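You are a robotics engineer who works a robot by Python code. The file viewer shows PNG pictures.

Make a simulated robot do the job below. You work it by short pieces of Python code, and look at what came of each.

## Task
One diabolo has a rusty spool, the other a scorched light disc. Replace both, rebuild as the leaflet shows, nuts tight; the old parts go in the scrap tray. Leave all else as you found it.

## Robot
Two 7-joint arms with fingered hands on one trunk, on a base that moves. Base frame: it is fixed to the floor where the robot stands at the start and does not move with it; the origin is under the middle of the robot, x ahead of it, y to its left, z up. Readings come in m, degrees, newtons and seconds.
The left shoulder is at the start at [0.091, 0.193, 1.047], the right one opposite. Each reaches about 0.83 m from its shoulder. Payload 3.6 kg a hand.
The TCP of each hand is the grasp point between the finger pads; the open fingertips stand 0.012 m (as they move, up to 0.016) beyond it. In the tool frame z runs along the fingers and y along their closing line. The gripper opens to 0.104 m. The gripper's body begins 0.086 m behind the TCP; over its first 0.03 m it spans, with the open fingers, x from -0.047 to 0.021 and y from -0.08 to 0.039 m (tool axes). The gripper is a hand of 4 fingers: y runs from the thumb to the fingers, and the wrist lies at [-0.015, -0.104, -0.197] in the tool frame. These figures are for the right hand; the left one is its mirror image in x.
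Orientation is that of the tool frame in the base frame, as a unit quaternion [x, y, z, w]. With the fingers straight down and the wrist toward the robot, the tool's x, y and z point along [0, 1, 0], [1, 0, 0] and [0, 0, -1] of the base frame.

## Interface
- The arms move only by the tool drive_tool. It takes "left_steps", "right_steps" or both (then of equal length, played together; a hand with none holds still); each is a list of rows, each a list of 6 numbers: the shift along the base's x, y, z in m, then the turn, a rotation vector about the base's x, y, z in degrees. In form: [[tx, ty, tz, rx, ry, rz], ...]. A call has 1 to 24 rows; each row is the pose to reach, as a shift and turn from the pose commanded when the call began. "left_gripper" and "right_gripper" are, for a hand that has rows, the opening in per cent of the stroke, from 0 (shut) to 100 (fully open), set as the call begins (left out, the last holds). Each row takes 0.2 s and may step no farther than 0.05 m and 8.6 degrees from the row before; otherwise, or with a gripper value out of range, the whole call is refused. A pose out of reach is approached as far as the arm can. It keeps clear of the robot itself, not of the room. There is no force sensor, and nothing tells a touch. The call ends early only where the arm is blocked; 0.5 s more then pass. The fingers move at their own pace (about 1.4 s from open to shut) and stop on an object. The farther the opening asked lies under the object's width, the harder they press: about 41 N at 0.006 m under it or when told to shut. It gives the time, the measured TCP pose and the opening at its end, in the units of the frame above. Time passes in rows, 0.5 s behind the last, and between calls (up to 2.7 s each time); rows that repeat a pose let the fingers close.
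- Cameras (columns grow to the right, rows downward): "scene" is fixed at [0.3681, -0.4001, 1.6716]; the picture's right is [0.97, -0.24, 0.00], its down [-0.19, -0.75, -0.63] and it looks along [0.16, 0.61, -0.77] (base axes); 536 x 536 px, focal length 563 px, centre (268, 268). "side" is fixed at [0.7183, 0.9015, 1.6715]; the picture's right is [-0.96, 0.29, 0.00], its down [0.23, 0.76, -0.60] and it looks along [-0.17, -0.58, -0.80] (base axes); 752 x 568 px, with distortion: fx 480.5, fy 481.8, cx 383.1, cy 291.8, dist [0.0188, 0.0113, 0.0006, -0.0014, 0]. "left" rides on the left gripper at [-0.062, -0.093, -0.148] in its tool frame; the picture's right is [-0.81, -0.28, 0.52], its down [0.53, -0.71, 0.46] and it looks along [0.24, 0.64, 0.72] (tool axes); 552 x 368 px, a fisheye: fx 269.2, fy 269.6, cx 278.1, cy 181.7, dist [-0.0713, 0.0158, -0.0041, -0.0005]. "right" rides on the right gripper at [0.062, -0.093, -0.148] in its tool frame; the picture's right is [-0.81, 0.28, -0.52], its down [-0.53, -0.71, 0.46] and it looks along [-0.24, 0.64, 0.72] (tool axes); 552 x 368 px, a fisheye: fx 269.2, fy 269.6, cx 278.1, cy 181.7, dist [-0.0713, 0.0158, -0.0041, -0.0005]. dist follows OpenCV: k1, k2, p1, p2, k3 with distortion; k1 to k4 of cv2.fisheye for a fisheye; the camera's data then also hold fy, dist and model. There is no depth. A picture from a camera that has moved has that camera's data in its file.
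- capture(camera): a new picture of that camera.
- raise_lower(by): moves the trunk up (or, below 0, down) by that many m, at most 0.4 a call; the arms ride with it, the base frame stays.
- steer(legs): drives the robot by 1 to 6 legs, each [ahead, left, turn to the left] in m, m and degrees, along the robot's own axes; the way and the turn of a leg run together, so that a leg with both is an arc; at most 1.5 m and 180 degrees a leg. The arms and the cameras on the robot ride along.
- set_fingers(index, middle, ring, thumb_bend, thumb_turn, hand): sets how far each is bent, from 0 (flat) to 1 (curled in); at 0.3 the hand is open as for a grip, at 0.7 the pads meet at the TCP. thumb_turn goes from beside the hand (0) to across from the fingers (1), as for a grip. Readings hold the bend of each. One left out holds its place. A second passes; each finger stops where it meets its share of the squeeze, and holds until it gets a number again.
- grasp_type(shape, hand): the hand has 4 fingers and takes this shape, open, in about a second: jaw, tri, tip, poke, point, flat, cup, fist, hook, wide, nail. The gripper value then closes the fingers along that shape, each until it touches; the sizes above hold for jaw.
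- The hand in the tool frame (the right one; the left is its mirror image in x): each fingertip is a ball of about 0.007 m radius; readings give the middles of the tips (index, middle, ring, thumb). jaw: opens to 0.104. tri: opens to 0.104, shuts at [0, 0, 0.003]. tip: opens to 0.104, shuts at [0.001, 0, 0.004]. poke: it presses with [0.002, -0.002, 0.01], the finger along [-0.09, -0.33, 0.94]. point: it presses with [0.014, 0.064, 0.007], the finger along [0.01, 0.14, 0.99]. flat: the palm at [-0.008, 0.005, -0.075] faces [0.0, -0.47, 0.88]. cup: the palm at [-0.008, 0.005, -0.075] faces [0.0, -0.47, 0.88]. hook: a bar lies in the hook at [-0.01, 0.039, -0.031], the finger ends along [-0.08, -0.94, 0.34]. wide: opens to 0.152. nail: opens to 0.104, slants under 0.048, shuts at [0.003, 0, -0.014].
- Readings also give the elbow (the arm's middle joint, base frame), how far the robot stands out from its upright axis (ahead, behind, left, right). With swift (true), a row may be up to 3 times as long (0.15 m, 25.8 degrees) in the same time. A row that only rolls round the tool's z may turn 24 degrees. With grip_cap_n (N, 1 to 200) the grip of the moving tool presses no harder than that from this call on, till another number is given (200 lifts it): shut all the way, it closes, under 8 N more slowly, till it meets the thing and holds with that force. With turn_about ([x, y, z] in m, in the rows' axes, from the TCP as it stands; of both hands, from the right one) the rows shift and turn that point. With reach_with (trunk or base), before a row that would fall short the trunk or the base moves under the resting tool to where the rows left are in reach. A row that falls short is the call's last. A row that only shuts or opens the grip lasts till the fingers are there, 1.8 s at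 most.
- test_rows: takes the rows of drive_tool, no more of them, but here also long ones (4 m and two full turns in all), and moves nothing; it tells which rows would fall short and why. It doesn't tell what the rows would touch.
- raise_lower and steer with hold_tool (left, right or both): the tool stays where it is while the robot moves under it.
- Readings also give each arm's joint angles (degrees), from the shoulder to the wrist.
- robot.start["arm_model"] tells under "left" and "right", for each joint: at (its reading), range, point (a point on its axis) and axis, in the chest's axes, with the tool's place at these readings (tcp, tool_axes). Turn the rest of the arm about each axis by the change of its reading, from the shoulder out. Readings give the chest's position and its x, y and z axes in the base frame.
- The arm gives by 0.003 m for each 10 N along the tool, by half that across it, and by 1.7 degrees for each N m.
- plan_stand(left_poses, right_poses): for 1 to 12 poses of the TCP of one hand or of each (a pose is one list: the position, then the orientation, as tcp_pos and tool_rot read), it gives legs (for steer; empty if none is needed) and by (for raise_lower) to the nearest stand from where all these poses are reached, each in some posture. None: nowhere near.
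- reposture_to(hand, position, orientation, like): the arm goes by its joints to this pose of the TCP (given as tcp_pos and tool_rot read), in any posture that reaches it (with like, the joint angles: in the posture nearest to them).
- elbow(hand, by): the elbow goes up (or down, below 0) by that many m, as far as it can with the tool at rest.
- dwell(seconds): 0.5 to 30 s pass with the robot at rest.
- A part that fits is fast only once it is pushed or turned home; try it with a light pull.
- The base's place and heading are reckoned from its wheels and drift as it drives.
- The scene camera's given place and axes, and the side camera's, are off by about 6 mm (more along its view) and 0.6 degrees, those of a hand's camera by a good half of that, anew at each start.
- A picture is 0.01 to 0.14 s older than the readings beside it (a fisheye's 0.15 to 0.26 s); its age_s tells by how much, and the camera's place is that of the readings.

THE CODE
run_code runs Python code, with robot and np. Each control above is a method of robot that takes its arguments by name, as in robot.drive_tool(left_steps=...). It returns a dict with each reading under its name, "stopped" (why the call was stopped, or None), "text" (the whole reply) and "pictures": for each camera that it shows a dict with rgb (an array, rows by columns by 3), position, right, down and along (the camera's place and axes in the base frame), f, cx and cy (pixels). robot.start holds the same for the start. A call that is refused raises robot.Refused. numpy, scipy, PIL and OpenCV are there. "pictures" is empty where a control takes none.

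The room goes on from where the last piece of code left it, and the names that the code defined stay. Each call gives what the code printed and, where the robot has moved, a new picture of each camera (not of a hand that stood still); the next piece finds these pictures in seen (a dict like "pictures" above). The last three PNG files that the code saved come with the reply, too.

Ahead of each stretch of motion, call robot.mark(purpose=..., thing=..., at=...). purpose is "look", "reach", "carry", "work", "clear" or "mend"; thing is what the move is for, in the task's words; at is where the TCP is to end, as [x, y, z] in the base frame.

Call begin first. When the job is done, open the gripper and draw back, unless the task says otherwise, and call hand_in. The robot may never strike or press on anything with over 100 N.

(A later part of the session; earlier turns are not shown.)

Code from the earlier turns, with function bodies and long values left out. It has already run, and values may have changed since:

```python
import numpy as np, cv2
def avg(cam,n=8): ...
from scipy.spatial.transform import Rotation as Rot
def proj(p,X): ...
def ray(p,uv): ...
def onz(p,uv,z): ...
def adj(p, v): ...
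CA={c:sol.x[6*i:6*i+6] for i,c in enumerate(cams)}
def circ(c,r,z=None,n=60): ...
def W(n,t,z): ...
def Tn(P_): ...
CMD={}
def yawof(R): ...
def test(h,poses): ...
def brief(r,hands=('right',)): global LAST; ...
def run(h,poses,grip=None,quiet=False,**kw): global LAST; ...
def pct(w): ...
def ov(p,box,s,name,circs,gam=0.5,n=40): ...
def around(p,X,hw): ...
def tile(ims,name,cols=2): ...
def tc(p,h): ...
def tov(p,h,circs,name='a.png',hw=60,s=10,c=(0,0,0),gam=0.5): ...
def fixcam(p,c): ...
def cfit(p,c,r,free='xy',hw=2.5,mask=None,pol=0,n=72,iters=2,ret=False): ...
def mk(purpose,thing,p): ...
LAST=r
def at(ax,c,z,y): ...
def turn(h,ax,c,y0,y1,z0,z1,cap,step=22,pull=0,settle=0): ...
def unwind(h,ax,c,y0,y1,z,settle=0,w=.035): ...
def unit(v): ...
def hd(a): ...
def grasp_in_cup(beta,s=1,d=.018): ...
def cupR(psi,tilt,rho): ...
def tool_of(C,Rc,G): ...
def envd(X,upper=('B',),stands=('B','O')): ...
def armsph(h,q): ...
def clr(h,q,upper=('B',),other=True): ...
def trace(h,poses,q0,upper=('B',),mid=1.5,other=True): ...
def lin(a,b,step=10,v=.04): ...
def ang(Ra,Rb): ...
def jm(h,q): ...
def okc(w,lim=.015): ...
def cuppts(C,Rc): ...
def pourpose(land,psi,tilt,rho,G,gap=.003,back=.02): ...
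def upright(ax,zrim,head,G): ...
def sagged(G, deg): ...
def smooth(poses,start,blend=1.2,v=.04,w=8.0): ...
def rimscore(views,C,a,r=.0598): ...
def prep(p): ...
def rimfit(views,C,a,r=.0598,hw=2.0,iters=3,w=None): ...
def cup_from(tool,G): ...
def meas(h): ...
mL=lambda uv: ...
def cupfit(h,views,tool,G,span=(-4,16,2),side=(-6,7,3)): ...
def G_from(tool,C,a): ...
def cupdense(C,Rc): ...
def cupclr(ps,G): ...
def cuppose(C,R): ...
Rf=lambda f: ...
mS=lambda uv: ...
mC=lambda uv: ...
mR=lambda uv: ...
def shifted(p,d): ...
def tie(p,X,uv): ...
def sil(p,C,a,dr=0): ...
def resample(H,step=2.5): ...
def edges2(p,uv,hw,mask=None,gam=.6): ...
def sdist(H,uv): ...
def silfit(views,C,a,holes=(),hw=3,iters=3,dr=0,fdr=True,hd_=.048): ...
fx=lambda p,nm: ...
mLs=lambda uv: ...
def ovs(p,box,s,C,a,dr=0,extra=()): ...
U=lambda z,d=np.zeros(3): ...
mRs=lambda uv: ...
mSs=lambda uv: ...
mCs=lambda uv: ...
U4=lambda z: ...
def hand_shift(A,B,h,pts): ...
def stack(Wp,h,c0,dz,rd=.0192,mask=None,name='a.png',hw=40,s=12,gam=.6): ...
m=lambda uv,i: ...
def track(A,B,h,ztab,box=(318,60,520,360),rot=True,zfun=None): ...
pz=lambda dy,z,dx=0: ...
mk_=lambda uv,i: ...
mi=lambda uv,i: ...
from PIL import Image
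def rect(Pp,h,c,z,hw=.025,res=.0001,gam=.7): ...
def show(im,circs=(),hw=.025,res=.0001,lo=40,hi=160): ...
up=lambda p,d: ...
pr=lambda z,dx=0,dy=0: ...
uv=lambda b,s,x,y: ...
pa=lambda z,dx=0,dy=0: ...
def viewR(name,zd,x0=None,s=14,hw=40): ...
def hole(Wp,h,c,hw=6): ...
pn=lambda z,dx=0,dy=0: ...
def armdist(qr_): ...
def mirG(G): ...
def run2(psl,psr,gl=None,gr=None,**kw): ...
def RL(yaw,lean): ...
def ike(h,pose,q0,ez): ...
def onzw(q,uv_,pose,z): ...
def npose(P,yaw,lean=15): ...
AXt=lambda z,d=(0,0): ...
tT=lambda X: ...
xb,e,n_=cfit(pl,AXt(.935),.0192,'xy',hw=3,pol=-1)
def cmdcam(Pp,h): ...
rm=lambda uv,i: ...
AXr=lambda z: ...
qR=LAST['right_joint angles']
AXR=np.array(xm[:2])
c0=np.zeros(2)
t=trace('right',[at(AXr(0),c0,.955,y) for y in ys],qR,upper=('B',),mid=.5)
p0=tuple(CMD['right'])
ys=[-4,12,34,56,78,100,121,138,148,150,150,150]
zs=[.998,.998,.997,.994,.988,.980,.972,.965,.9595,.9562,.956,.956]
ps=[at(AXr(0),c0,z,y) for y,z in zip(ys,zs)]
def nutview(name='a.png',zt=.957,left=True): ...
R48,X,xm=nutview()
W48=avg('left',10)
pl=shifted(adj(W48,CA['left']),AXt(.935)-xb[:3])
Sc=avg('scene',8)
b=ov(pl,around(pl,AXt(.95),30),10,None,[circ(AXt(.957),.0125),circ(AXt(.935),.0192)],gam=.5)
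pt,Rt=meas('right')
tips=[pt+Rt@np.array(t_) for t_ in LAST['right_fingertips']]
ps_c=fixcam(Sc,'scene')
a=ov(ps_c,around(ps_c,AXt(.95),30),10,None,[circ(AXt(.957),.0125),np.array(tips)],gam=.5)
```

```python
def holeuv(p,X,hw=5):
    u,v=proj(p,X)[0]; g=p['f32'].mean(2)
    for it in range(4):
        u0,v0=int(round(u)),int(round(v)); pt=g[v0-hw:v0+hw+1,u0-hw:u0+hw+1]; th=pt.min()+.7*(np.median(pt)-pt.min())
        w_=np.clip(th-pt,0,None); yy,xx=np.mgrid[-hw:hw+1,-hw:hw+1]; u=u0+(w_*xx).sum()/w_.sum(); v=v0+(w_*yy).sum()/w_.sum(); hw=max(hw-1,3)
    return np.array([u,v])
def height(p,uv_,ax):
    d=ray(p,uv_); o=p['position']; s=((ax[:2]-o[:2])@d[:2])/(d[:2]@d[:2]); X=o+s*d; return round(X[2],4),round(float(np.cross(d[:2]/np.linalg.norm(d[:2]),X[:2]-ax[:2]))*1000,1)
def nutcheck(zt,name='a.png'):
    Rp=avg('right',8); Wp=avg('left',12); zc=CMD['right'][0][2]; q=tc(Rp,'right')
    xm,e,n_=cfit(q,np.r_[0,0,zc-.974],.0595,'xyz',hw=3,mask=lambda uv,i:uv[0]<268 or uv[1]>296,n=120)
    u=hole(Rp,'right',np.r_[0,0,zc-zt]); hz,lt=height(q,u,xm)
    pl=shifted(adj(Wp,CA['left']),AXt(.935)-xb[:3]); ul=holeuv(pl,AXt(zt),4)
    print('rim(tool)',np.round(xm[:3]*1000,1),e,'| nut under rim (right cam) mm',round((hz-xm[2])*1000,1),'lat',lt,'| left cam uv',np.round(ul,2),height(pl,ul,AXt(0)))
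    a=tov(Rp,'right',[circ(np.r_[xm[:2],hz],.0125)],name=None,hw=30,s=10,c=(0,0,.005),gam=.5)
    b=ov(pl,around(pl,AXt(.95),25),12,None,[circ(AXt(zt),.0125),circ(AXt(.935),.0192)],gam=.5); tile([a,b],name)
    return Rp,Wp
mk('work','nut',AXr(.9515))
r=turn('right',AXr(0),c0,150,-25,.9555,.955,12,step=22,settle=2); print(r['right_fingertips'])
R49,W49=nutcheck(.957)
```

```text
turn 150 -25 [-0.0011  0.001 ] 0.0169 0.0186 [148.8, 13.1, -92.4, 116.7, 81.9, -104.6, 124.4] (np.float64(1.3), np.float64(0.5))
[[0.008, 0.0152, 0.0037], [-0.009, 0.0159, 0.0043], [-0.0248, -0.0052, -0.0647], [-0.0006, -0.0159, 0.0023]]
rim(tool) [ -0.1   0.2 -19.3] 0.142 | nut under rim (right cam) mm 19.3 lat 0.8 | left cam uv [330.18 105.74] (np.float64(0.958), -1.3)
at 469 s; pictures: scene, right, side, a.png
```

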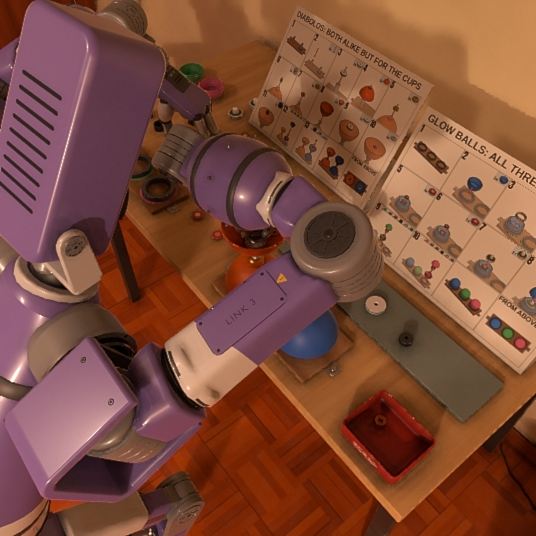

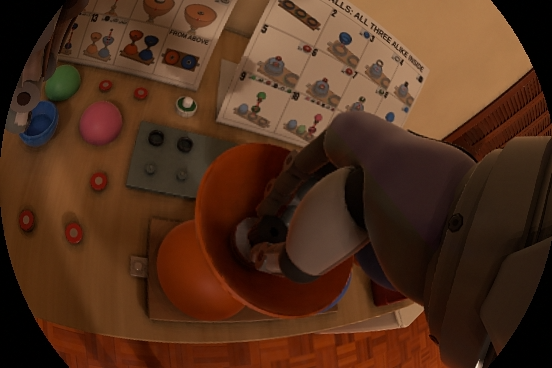

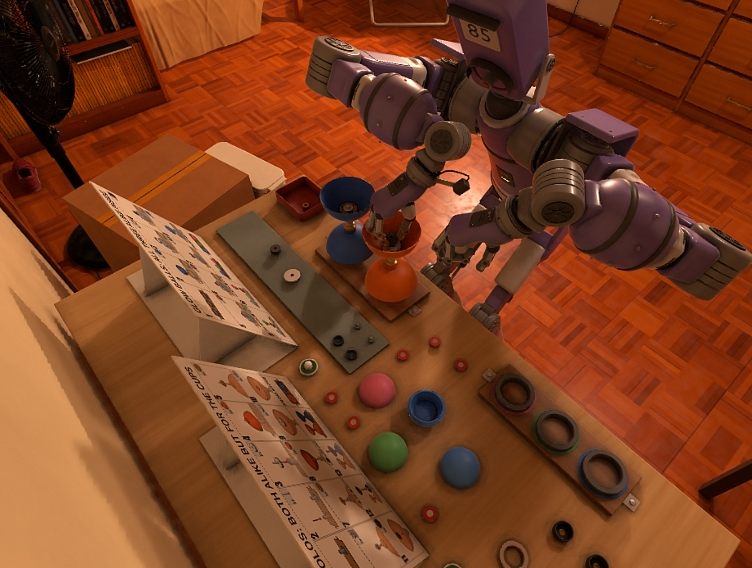

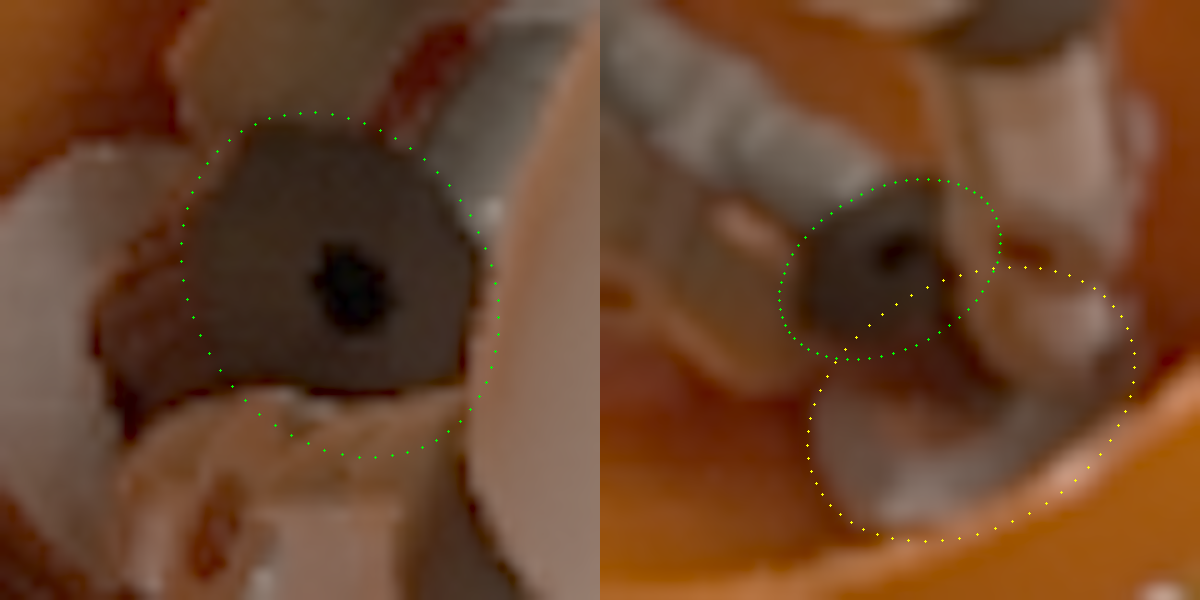

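```python
r=run('right',[tuple(CMD['right'])]*3,grip=pct(.036))
R50,W50=nutcheck(.957)
```

```text
t=471.0 stopped=None
 right: T=[0.5681 0.0203 0.956 ] yaw=-25.0 err(mm,T)=[ 0.5 -2.3  1. ] roterr=[ 0.08 -0.21 -0.  ] w=0.036 q=[148.7, 13.2, -92.5, 116.7, 81.9, -104.5, 124.4] elbow=[ 0.4948 -0.2367  1.1781]
   tips=[[0.0094, 0.0246, 0.0044], [-0.0078, 0.0247, 0.0035], [-0.0251, -0.0074, -0.0561], [0.0003, -0.0259, 0.0028]] bend=[0.56, 0.56, 0.95, 0.56, 1.0]
rim(tool) [  1.3   0.2 -18.8] 0.106 | nut under rim (right cam) mm 18.6 lat 0.2 | left cam uv [329.66 107.08] (np.float64(0.9564), 0.2)
at 471 s; pictures: scene, right, side, a.png
```

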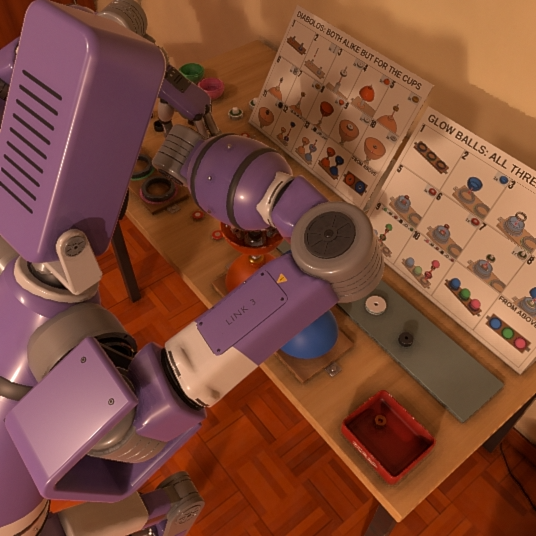

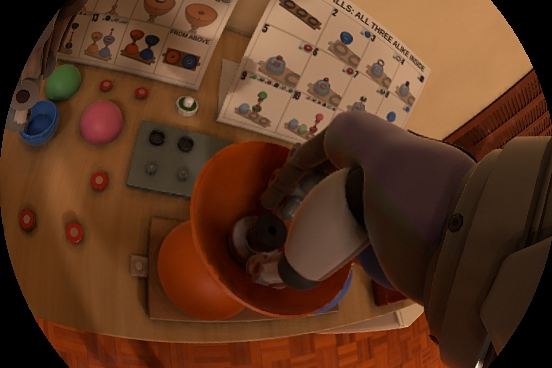

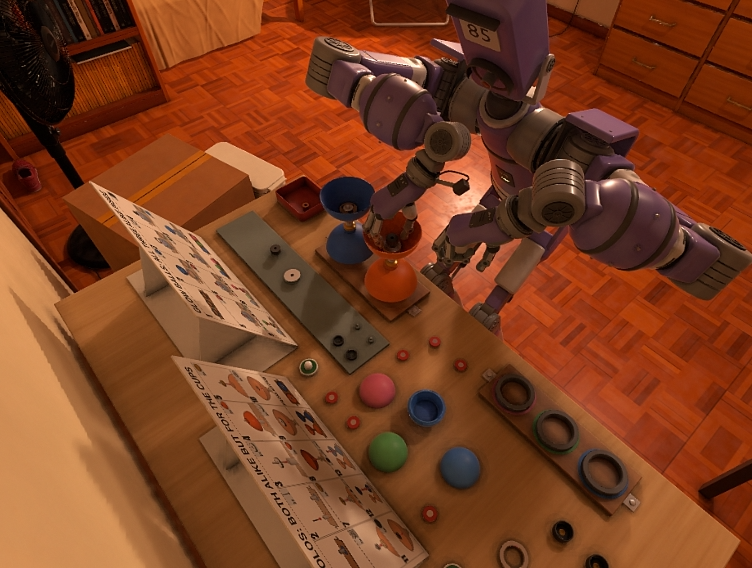

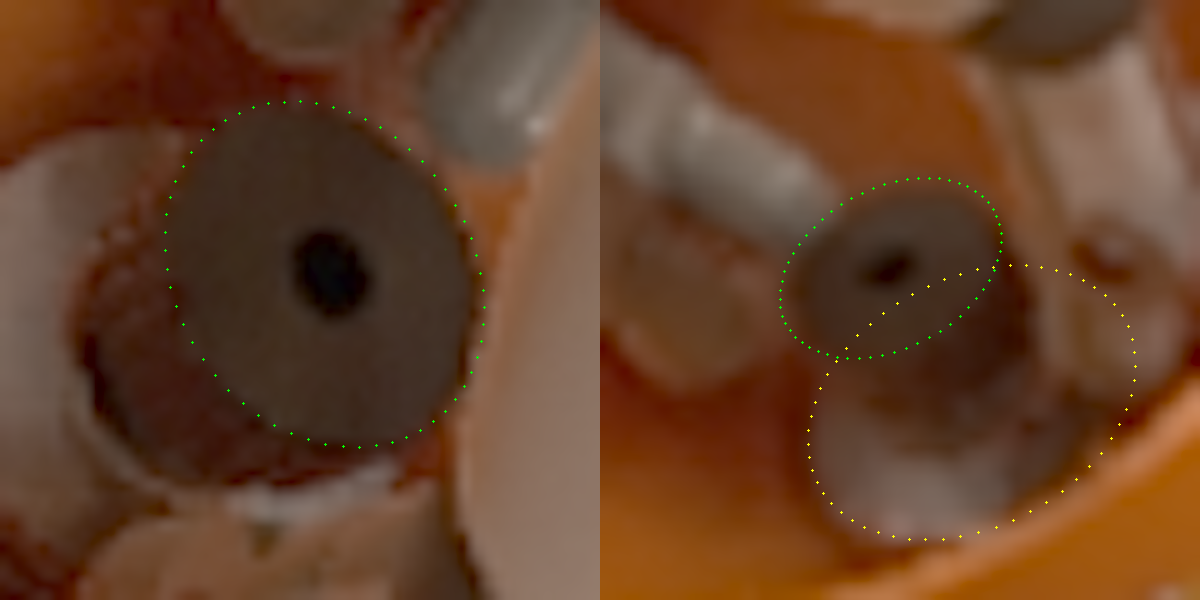

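```python
r=unwind('right',AXr(0),c0,-25,132,.954,settle=2,w=.036); brief(r)
R51,W51=nutcheck(.956)
```

```text
t=473.6 stopped=None
 right: T=[0.5679 0.0208 0.9559] yaw=132.2 err(mm,T)=[ 0.2 -1.8  1.9] roterr=[0.19 0.26 0.24] w=0.036 q=[126.0, 22.4, -73.7, 88.2, 124.3, -89.9, -61.4] elbow=[ 0.5091 -0.2872  1.0653]
   tips=[[0.0094, 0.0246, 0.0044], [-0.0078, 0.0247, 0.0035], [-0.0245, -0.0069, -0.0549], [0.0003, -0.0259, 0.0028]] bend=[0.56, 0.56, 0.95, 0.56, 1.0]
rim(tool) [ -0.2   0.3 -20.4] 0.252 | nut under rim (right cam) mm 18.8 lat 0.8 | left cam uv [325.87 110.31] (np.float64(0.9552), 6.4)
at 474 s; pictures: scene, right, side, a.png
```

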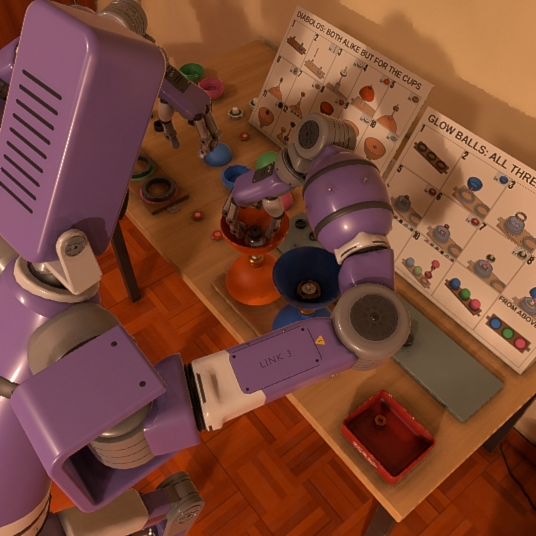

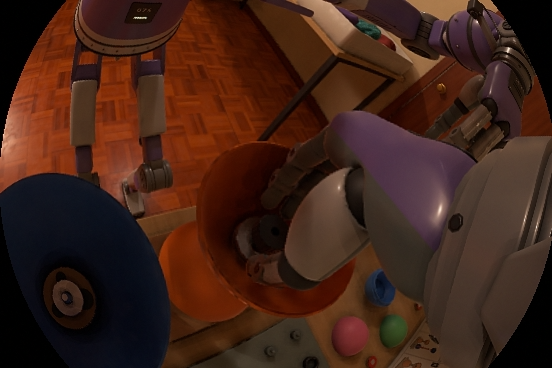

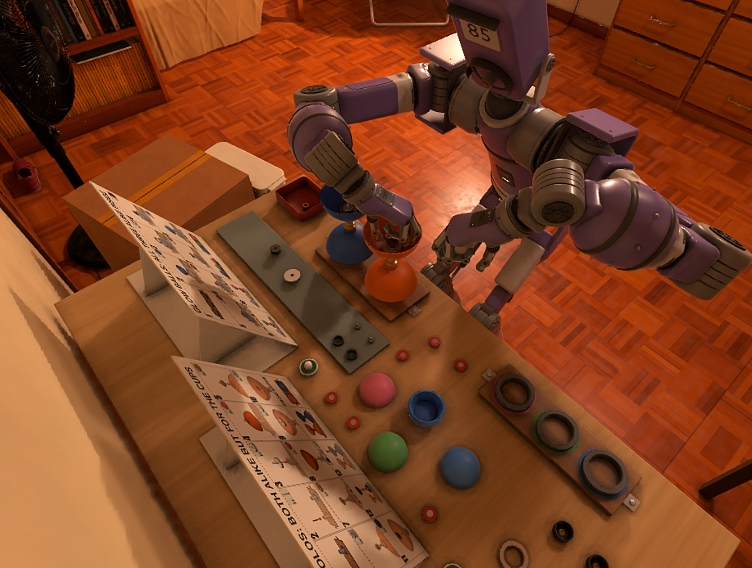

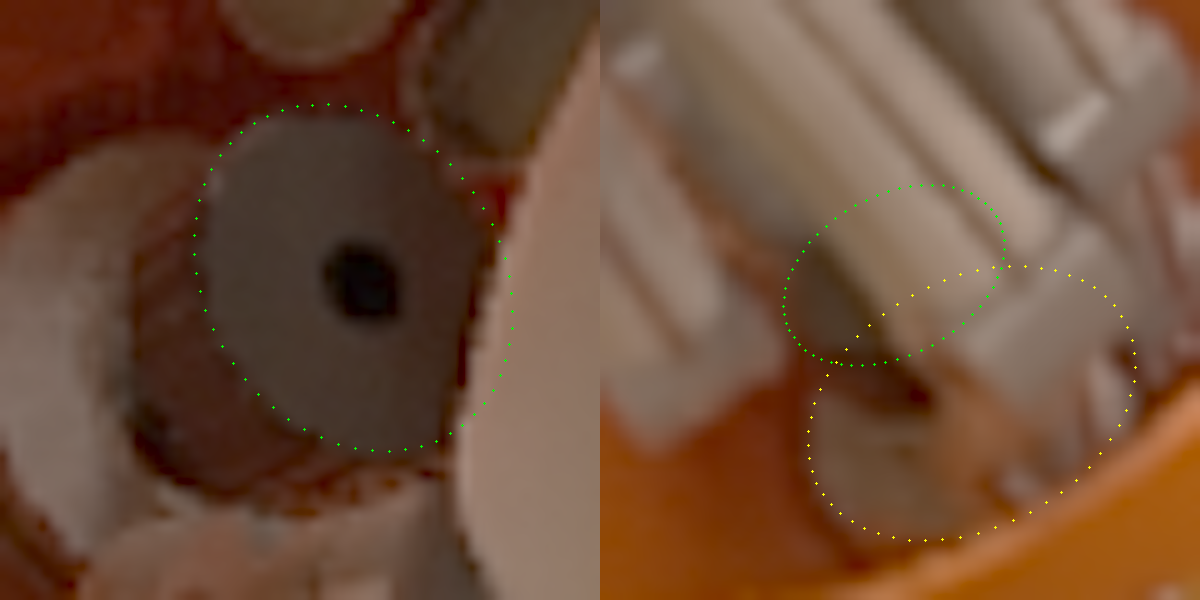

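```python
AXR=AXR+W(.0003,.0007,0)[:2]
def strokes(h,ax,n,z,y0,y1,cap=12,dz=None,first_unwind=False):
    dz=abs(y1-y0)/360*.001 if dz is None else dz
    for i in range(n):
        if i or first_unwind: unwind(h,ax,c0,y1,y0,z,settle=1,w=.036)
        r=turn(h,ax,c0,y0,y1,z,z-dz,cap,step=22,settle=1); print('   ',r[h+'_fingertips'],np.round(yawof(Rot.from_quat(r[h+'_tool_rot']).as_matrix()),1)); z-=dz
    return z
zc=strokes('right',AXr(0),3,.9537,132,-25)
r=run('right',[tuple(CMD['right'])]*3,grip=pct(.036),quiet=True)
R52,W52=nutcheck(.955)
```

```text
turn 132 -25 [-0.0009 -0.0003] 0.0172 0.0168 [149.9, 12.9, -94.5, 116.6, 82.5, -102.3, 124.7] (np.float64(1.0), np.float64(0.5))
    [[0.0088, 0.014, 0.004], [-0.0089, 0.015, 0.0037], [-0.025, -0.0033, -0.0637], [0.0, -0.0175, 0.0033]] -25.0
turn 132 -25 [-0.0011 -0.0011] 0.0173 0.0166 [151.2, 12.6, -95.8, 116.4, 83.1, -101.0, 125.2] (np.float64(-1.0), np.float64(-0.8))
    [[0.0093, 0.0128, 0.0044], [-0.009, 0.0144, 0.0033], [-0.0255, -0.0037, -0.0659], [-0.0007, -0.0184, 0.0035]] -25.1
turn 132 -25 [ 0.     -0.0005] 0.0174 0.0177 [149.0, 13.1, -93.7, 116.8, 82.0, -103.2, 124.7] (np.float64(1.1), np.float64(-0.3))
    [[0.0094, 0.0141, 0.0039], [-0.0083, 0.0147, 0.003], [-0.0254, -0.0041, -0.066], [0.0007, -0.0179, 0.0031]] -24.9
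rim(tool) [  0.7  -0.  -21.6] 0.06 | nut under rim (right cam) mm 20.0 lat 0.1 | left cam uv [330.5  107.43] (np.float64(0.9553), -0.4)
at 492 s; pictures: scene, right, side, a.png
```

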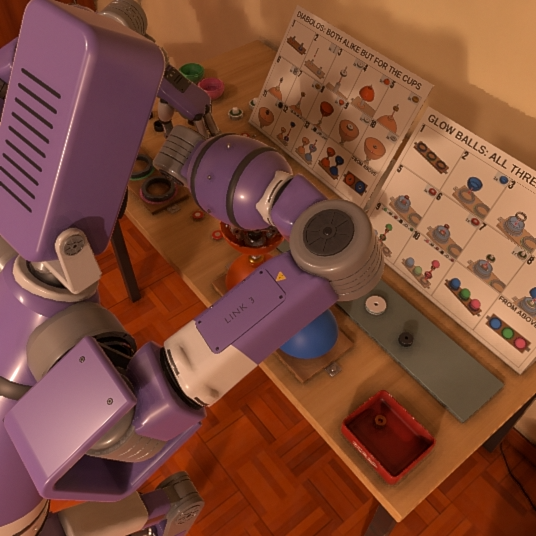

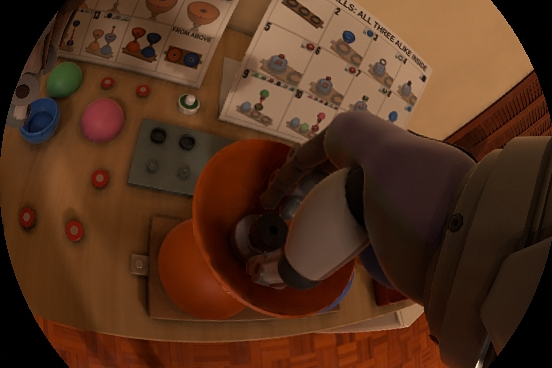

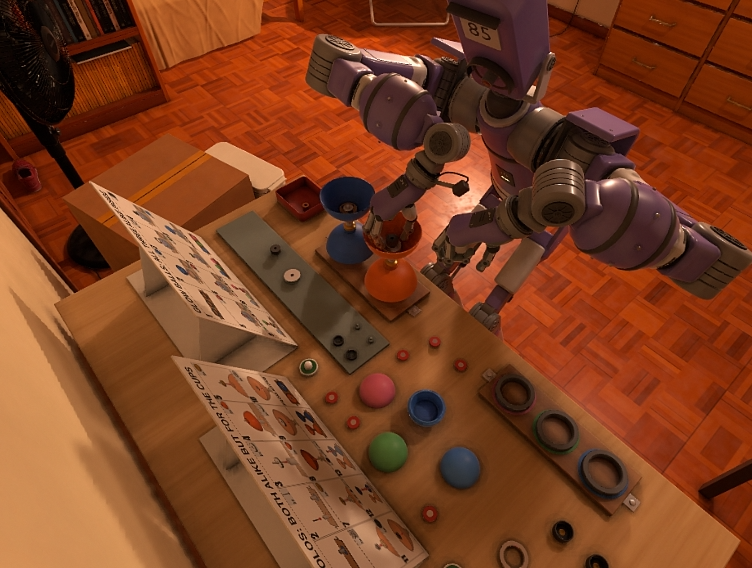

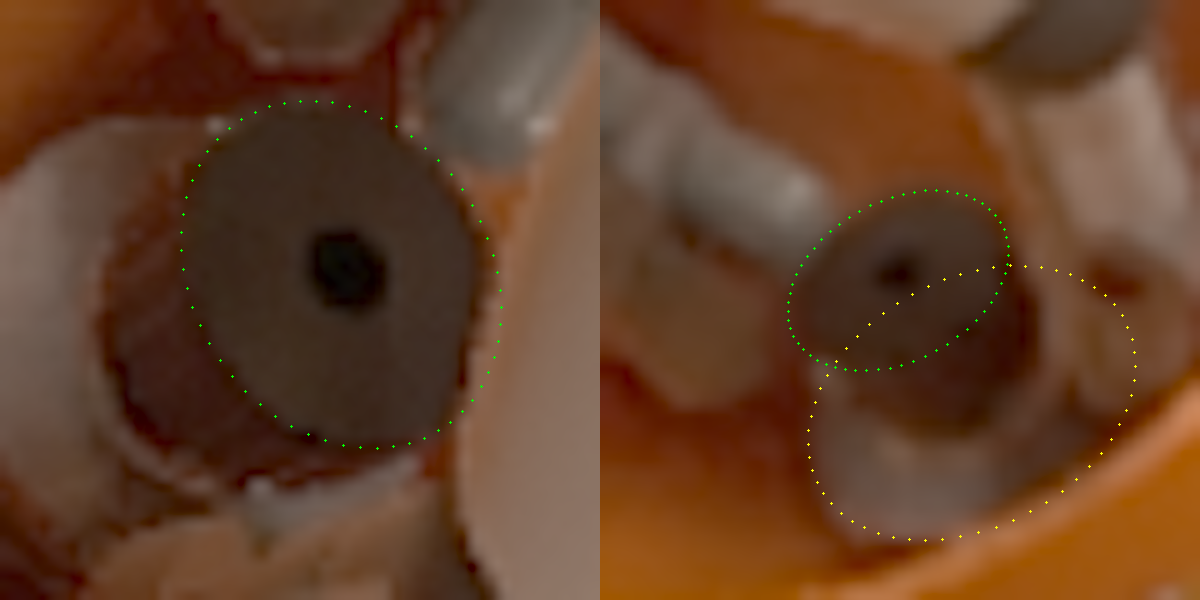

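```python
ims=[]
for nm in ['S%d'%i for i in range(1,20)]:
    P_=globals().get(nm)
    if not isinstance(P_,dict) or 'rgb' not in P_ or P_['rgb'].shape[:2]!=(368,552): continue
    try:
        q=tc(P_,'right'); zc_=P_['position'][2]-.148
        if 'f32' not in P_: P_['f32']=P_['rgb'].astype(np.float32); q=tc(P_,'right')
        xm,e,n_=cfit(q,np.r_[0,0,zc_-.974],.0595,'xyz',hw=4,mask=lambda uv,i:uv[0]<268 or uv[1]>296,n=120,iters=3)
        u=hole(P_,'right',np.r_[xm[:2],xm[2]+.02]); hz,lt=height(q,u,xm)
        print(nm,Tn(P_['position']),round(zc_,4),np.round(xm[:3]*1000,1),e,'depth',round((hz-xm[2])*1000,1),lt)
        ims.append(tov(P_,'right',[circ(np.r_[xm[:2],hz],.0125)],name=None,hw=30,s=5,c=(0,0,hz),gam=.5))
    except Exception as ex: print(nm,ex)
if ims: tile(ims,'a.png',cols=4)
```

```text
S2 [ 0.5185 -0.0213  1.1452] 0.9972 [ 2.  -1.5 25.7] 0.112 depth 18.6 0.0
S3 [ 0.5171 -0.0183  1.0954] 0.9474 [ -1.1  -0.  -20.9] 0.094 depth 20.1 0.1
S4 [ 0.5174 -0.02    1.0957] 0.9477 [ -2.7  -1.8 -27. ] 0.348 depth 18.8 -0.5
S12 [ 0.5183 -0.0224  1.0994] 0.9514 [  1.3  -1.7 -23.6] 0.132 depth 18.2 0.5
at 492 s; pictures: a.png
```

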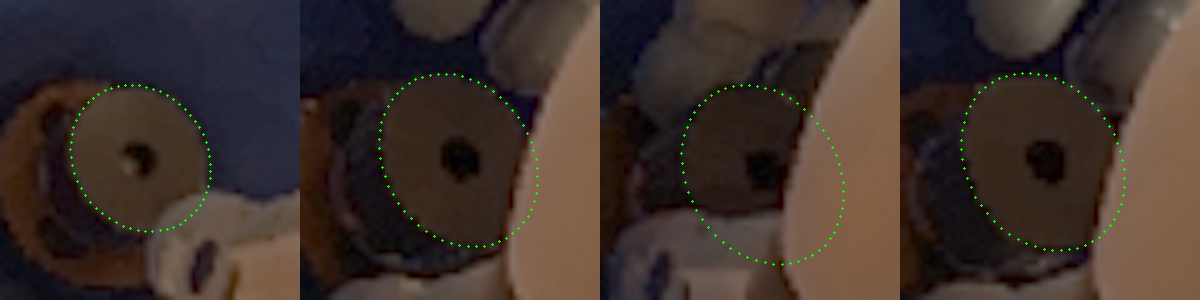

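```python
zc=strokes('right',AXr(0),2,.9522,132,-25,first_unwind=True)
r=run('right',[tuple(CMD['right'])]*3,grip=pct(.036),quiet=True)
R53,W53=nutcheck(.954)
```

```text
turn 132 -25 [-0.0003 -0.0013] 0.0172 0.0137 [151.3, 12.6, -95.4, 116.4, 83.4, -101.4, 125.0] (np.float64(1.2), np.float64(0.4))
    [[0.0089, 0.0132, 0.0045], [-0.0094, 0.0133, 0.0043], [-0.0241, -0.0053, -0.0646], [-0.0012, -0.0184, 0.0027]] -25.2
turn 132 -25 [ 0.0004 -0.0002] 0.0175 0.0153 [153.2, 12.4, -97.7, 116.5, 84.3, -98.9, 125.2] (np.float64(-0.7), np.float64(-0.3))
    [[0.0091, 0.015, 0.0036], [-0.0082, 0.015, 0.0034], [-0.0248, -0.0039, -0.0655], [-0.0002, -0.0176, 0.0032]] -24.9
rim(tool) [  0.1  -0.7 -22.8] 0.104 | nut under rim (right cam) mm 21.7 lat 0.5 | left cam uv [330.34 108.04] (np.float64(0.9545), 0.1)
at 505 s; pictures: scene, side, a.png
```

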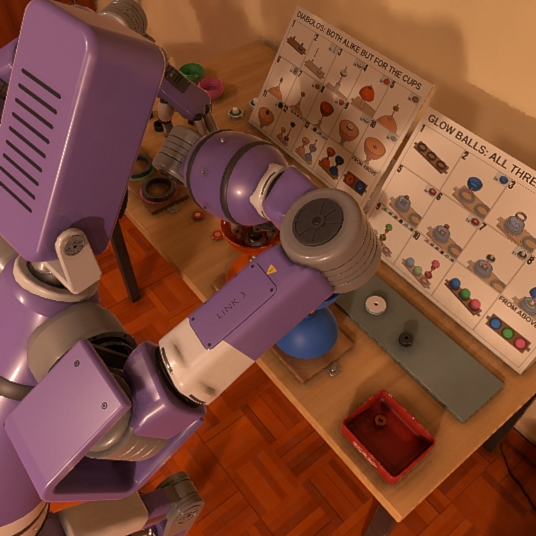

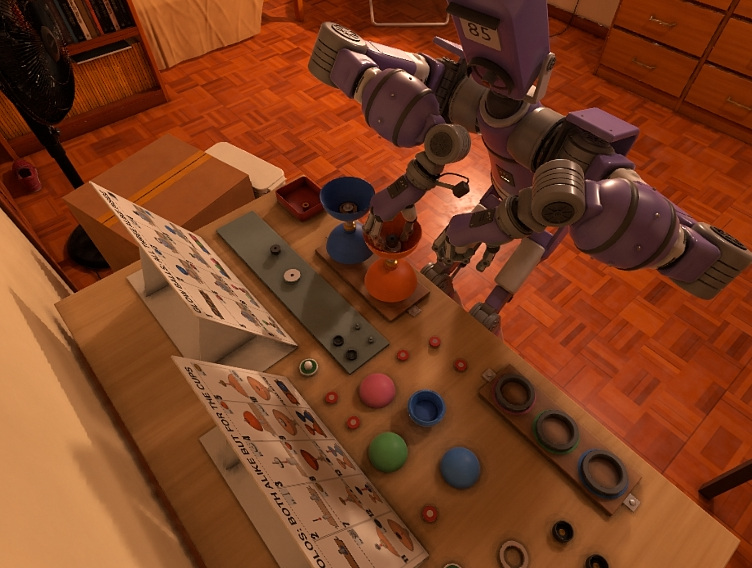

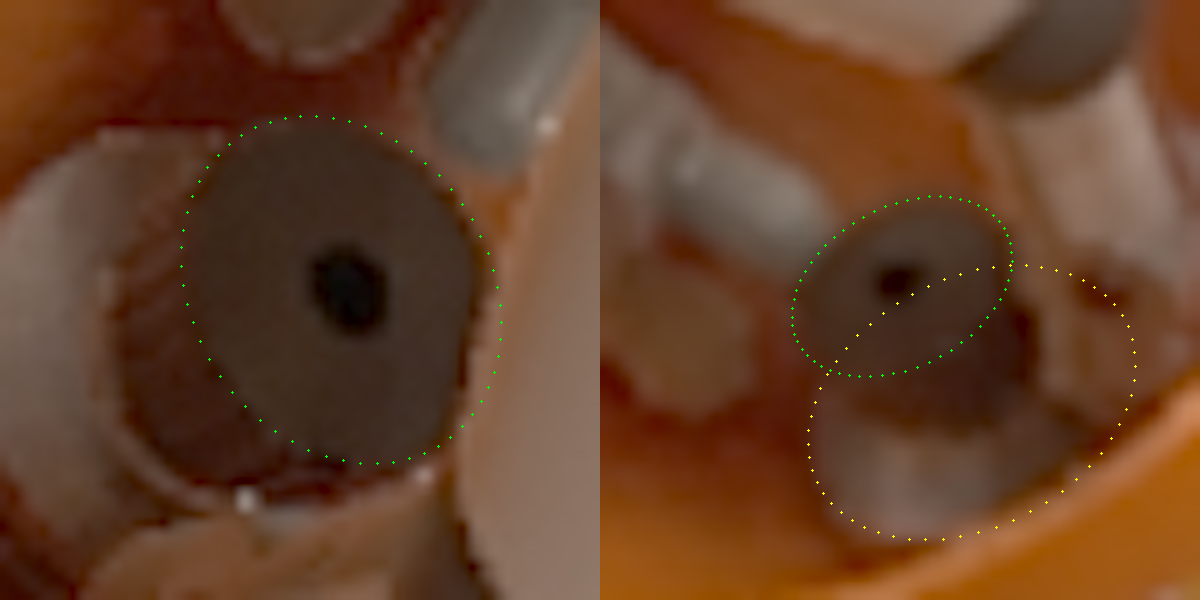

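```python
zc=strokes('right',AXr(0),2,.9514,132,-25,first_unwind=True)
R54a=avg('right',8)
r=run('right',[tuple(CMD['right'])]*3,grip=pct(.036),quiet=True)
R54,W54=nutcheck(.953)
```

```text
turn 132 -25 [-0.001   0.0008] 0.0181 0.0186 [151.0, 12.6, -96.0, 116.7, 82.9, -100.8, 125.1] (np.float64(0.1), np.float64(0.5))
    [[0.0089, 0.0159, 0.004], [-0.0095, 0.0167, 0.0032], [-0.0254, -0.0052, -0.0648], [-0.001, -0.0173, 0.0024]] -25.0
turn 132 -25 [ 0.0006 -0.0006] 0.0176 0.017 [152.9, 12.5, -97.6, 116.9, 83.9, -99.1, 125.3] (np.float64(-0.4), np.float64(1.1))
    [[0.0086, 0.015, 0.0044], [-0.0083, 0.0145, 0.0038], [-0.0256, -0.0043, -0.0666], [0.0003, -0.0182, 0.0032]] -24.9
rim(tool) [  0.4   0.3 -23. ] 0.088 | nut under rim (right cam) mm 22.1 lat 0.4 | left cam uv [330.81 108.42] (np.float64(0.9535), -0.1)
at 519 s; pictures: scene, side, a.png
```

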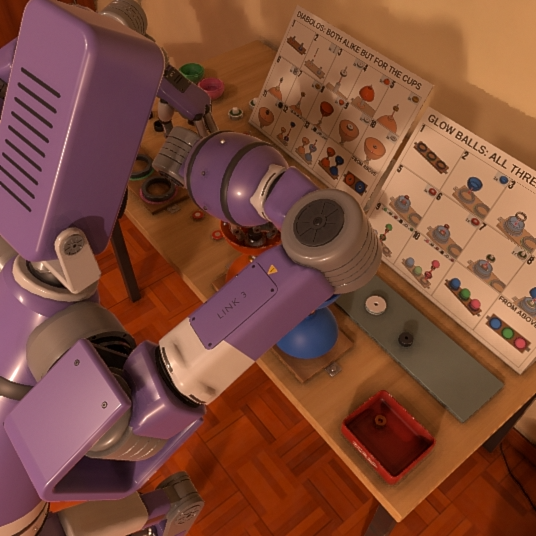

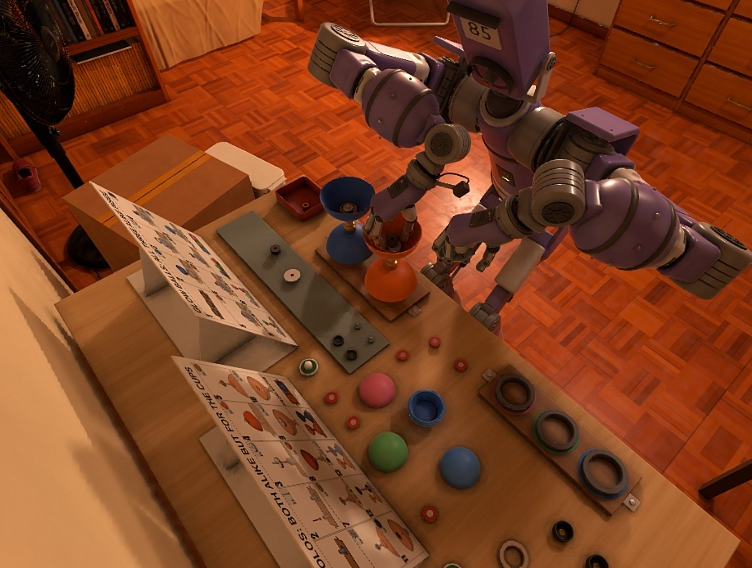

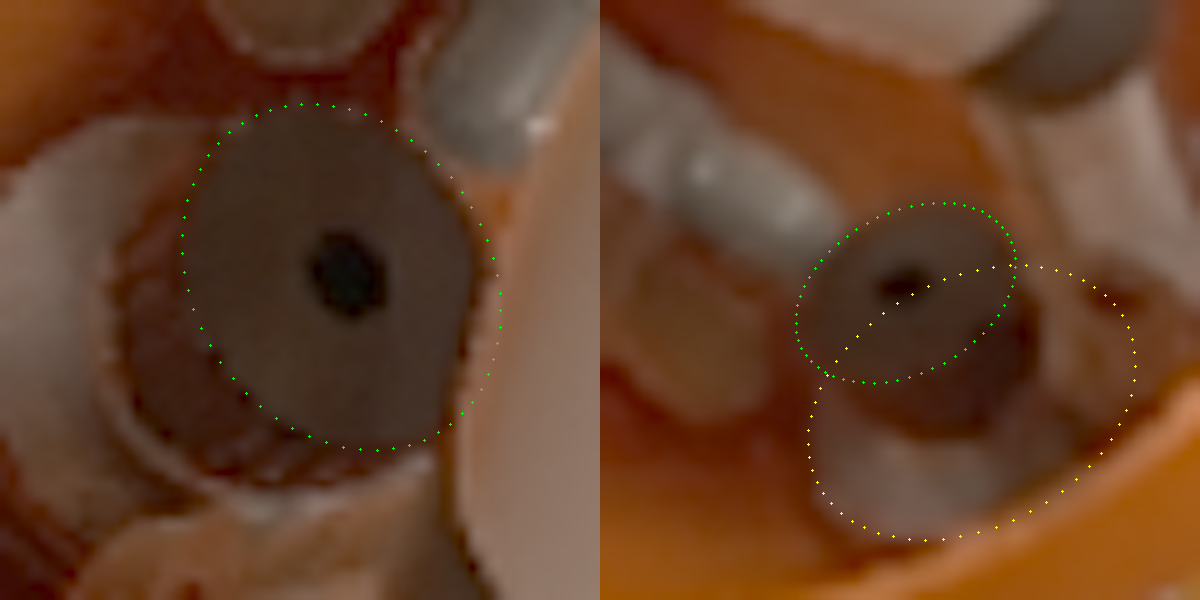

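```python
unwind('right',AXr(0),c0,-25,132,.9507,settle=1,w=.036)
r=run('right',[tuple(CMD['right'])],grip=0,grip_cap_n=16,quiet=True); print(r['right_fingertips'],r['right_bend'])
Ra=avg('right',10)
r=turn('right',AXr(0),c0,132,-25,.9507,.9503,16,step=20,settle=2); print(r['right_fingertips'],r['right_bend']); brief(r)
Rb=avg('right',10)
tile([tov(P_,'right',[],name=None,hw=30,s=10,c=(0,0,.005),gam=.4) for P_ in (Ra,Rb)],'a.png')
```

```text
[[0.0089, 0.016, 0.004], [-0.0094, 0.0154, 0.0047], [-0.025, -0.0074, -0.0578], [-0.0003, -0.0171, 0.0042]] [0.63, 0.63, 0.97, 0.63, 1.0]
turn 132 -25 [-0.0007  0.0001] 0.0176 0.0163 [150.2, 12.7, -95.6, 116.7, 82.3, -101.2, 125.2] (np.float64(0.2), np.float64(1.3))
[[0.0097, 0.0143, 0.0047], [-0.0094, 0.0154, 0.0047], [-0.0253, -0.0043, -0.0662], [-0.0017, -0.0174, 0.0027]] [0.65, 0.63, 1.0, 0.63, 1.0]
t=525.3 stopped=None
 right: T=[0.5684 0.0211 0.9505] yaw=-24.9 err(mm,T)=[ 0.4 -2.2  0.2] roterr=[ 0.04 -0.11  0.08] w=0.0163 q=[150.2, 12.7, -95.6, 116.7, 82.3, -101.2, 125.2] elbow=[ 0.4916 -0.2324  1.1906]
   tips=[[0.0097, 0.0143, 0.0047], [-0.0094, 0.0154, 0.0047], [-0.0253, -0.0043, -0.0662], [-0.0017, -0.0174, 0.0027]] bend=[0.65, 0.63, 1.0, 0.63, 1.0]
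at 525 s; pictures: scene, right, side, a.png
```

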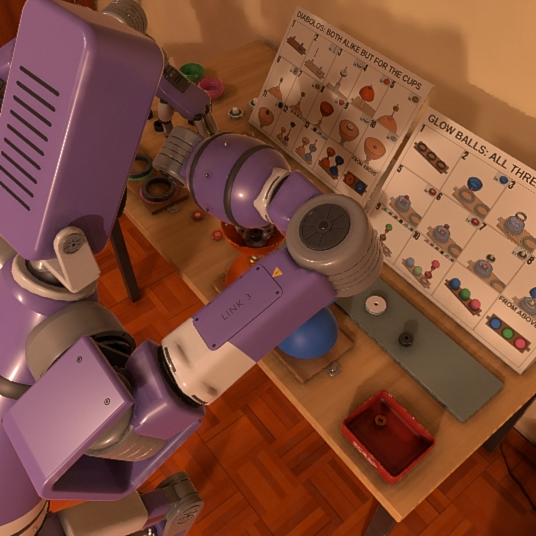

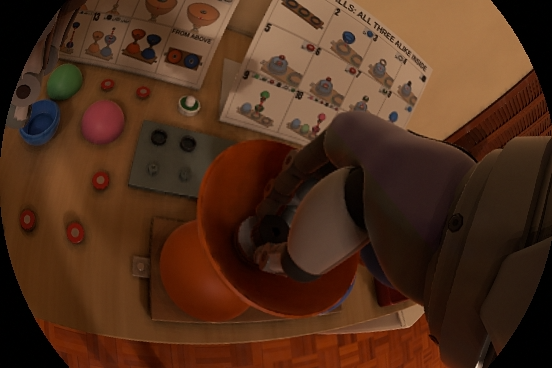

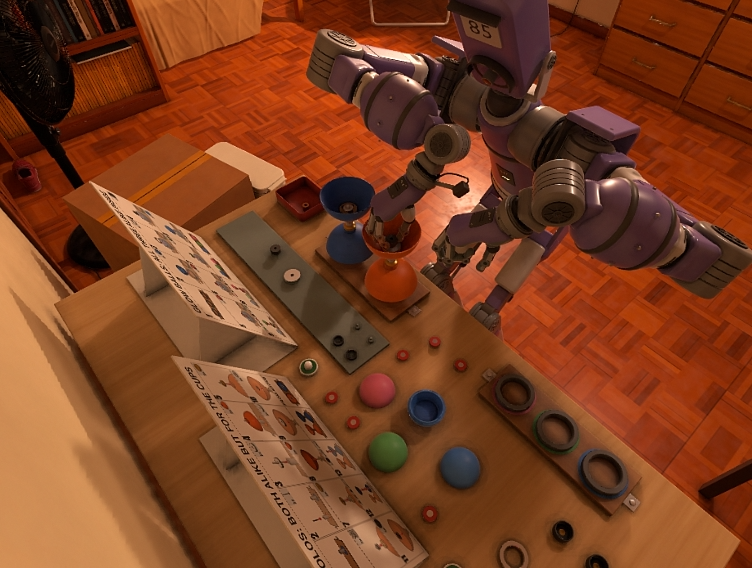

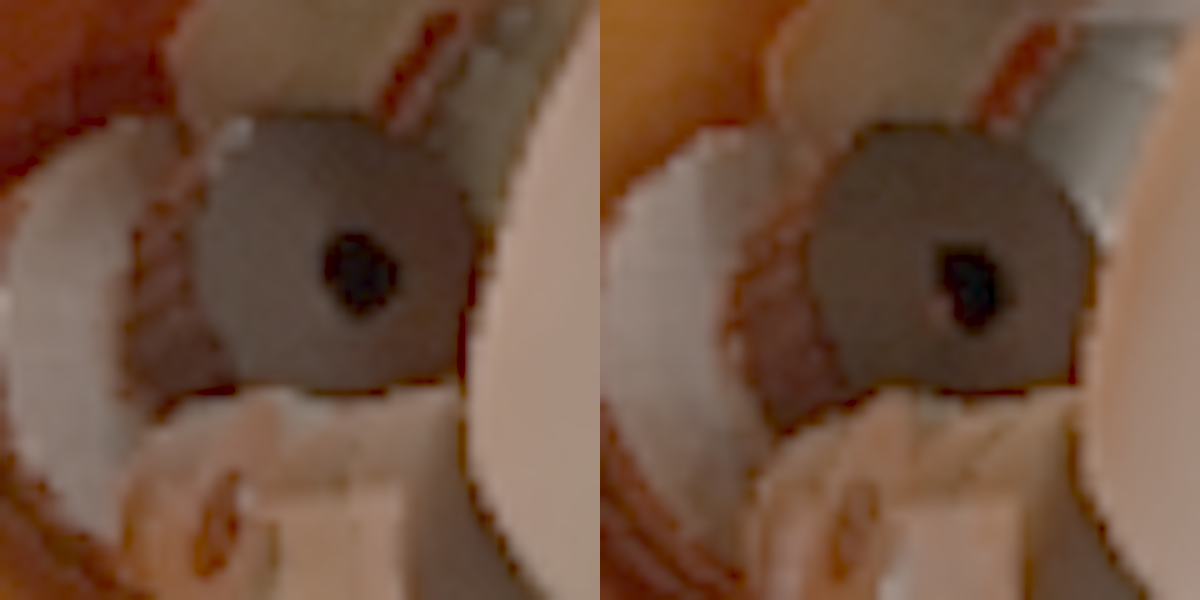

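```python
def knurl(P_,h='right',zt=-.002,a0=-95,a1=25):
    q=tc(P_,h); u=hole(P_,h,np.r_[0,0,zt]); c=onz(q,u,zt); A=np.radians(np.arange(a0,a1,.5)); Z=zt+np.arange(.001,.0115,.00015)
    aa,zz=np.meshgrid(A,Z); X=np.c_[c[0]+.0127*np.cos(aa.ravel()),c[1]+.0127*np.sin(aa.ravel()),zz.ravel()]
    uv_=proj(q,X).reshape(*aa.shape,2).astype(np.float32); im=cv2.remap(P_['f32'].astype(np.float32).mean(2),uv_[...,0],uv_[...,1],cv2.INTER_CUBIC)
    return im
def kshow(ims,name='a.png'):
    o=[]
    for im in ims:
        d=im-cv2.GaussianBlur(im,(0,0),12); o.append(cv2.resize(np.clip(128+d*30,0,255).astype(np.uint8),None,fx=5,fy=3))
    Image.fromarray(np.concatenate(o)).save(name)
Rb=avg('right',24)
r=run('right',[at(AXr(0),c0,.9503,-27.5)]+[at(AXr(0),c0,.9503,-30)]*3,grip_cap_n=16)
Rc=avg('right',24)
kshow([knurl(Ra),knurl(Rb),knurl(Rc)])
tile([tov(P_,'right',[],name=None,hw=30,s=10,c=(0,0,.005),gam=.4) for P_ in (Rb,Rc)],'b.png')
```

```text
t=526.4 stopped=None
 right: T=[0.5679 0.0234 0.9509] yaw=-29.5 err(mm,T)=[-0.1  0.1  0.6] roterr=[ 0.14 -0.07  0.46] w=0.0164 q=[150.1, 11.1, -95.7, 115.0, 84.0, -103.3, 129.2] elbow=[ 0.4933 -0.2222  1.1906]
   tips=[[0.0097, 0.0143, 0.0047], [-0.0093, 0.0154, 0.0039], [-0.0253, -0.0043, -0.0662], [-0.0007, -0.0171, 0.003]] bend=[0.65, 0.64, 1.0, 0.63, 1.0]
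at 526 s; pictures: scene, right, side, a.png, b.png
```

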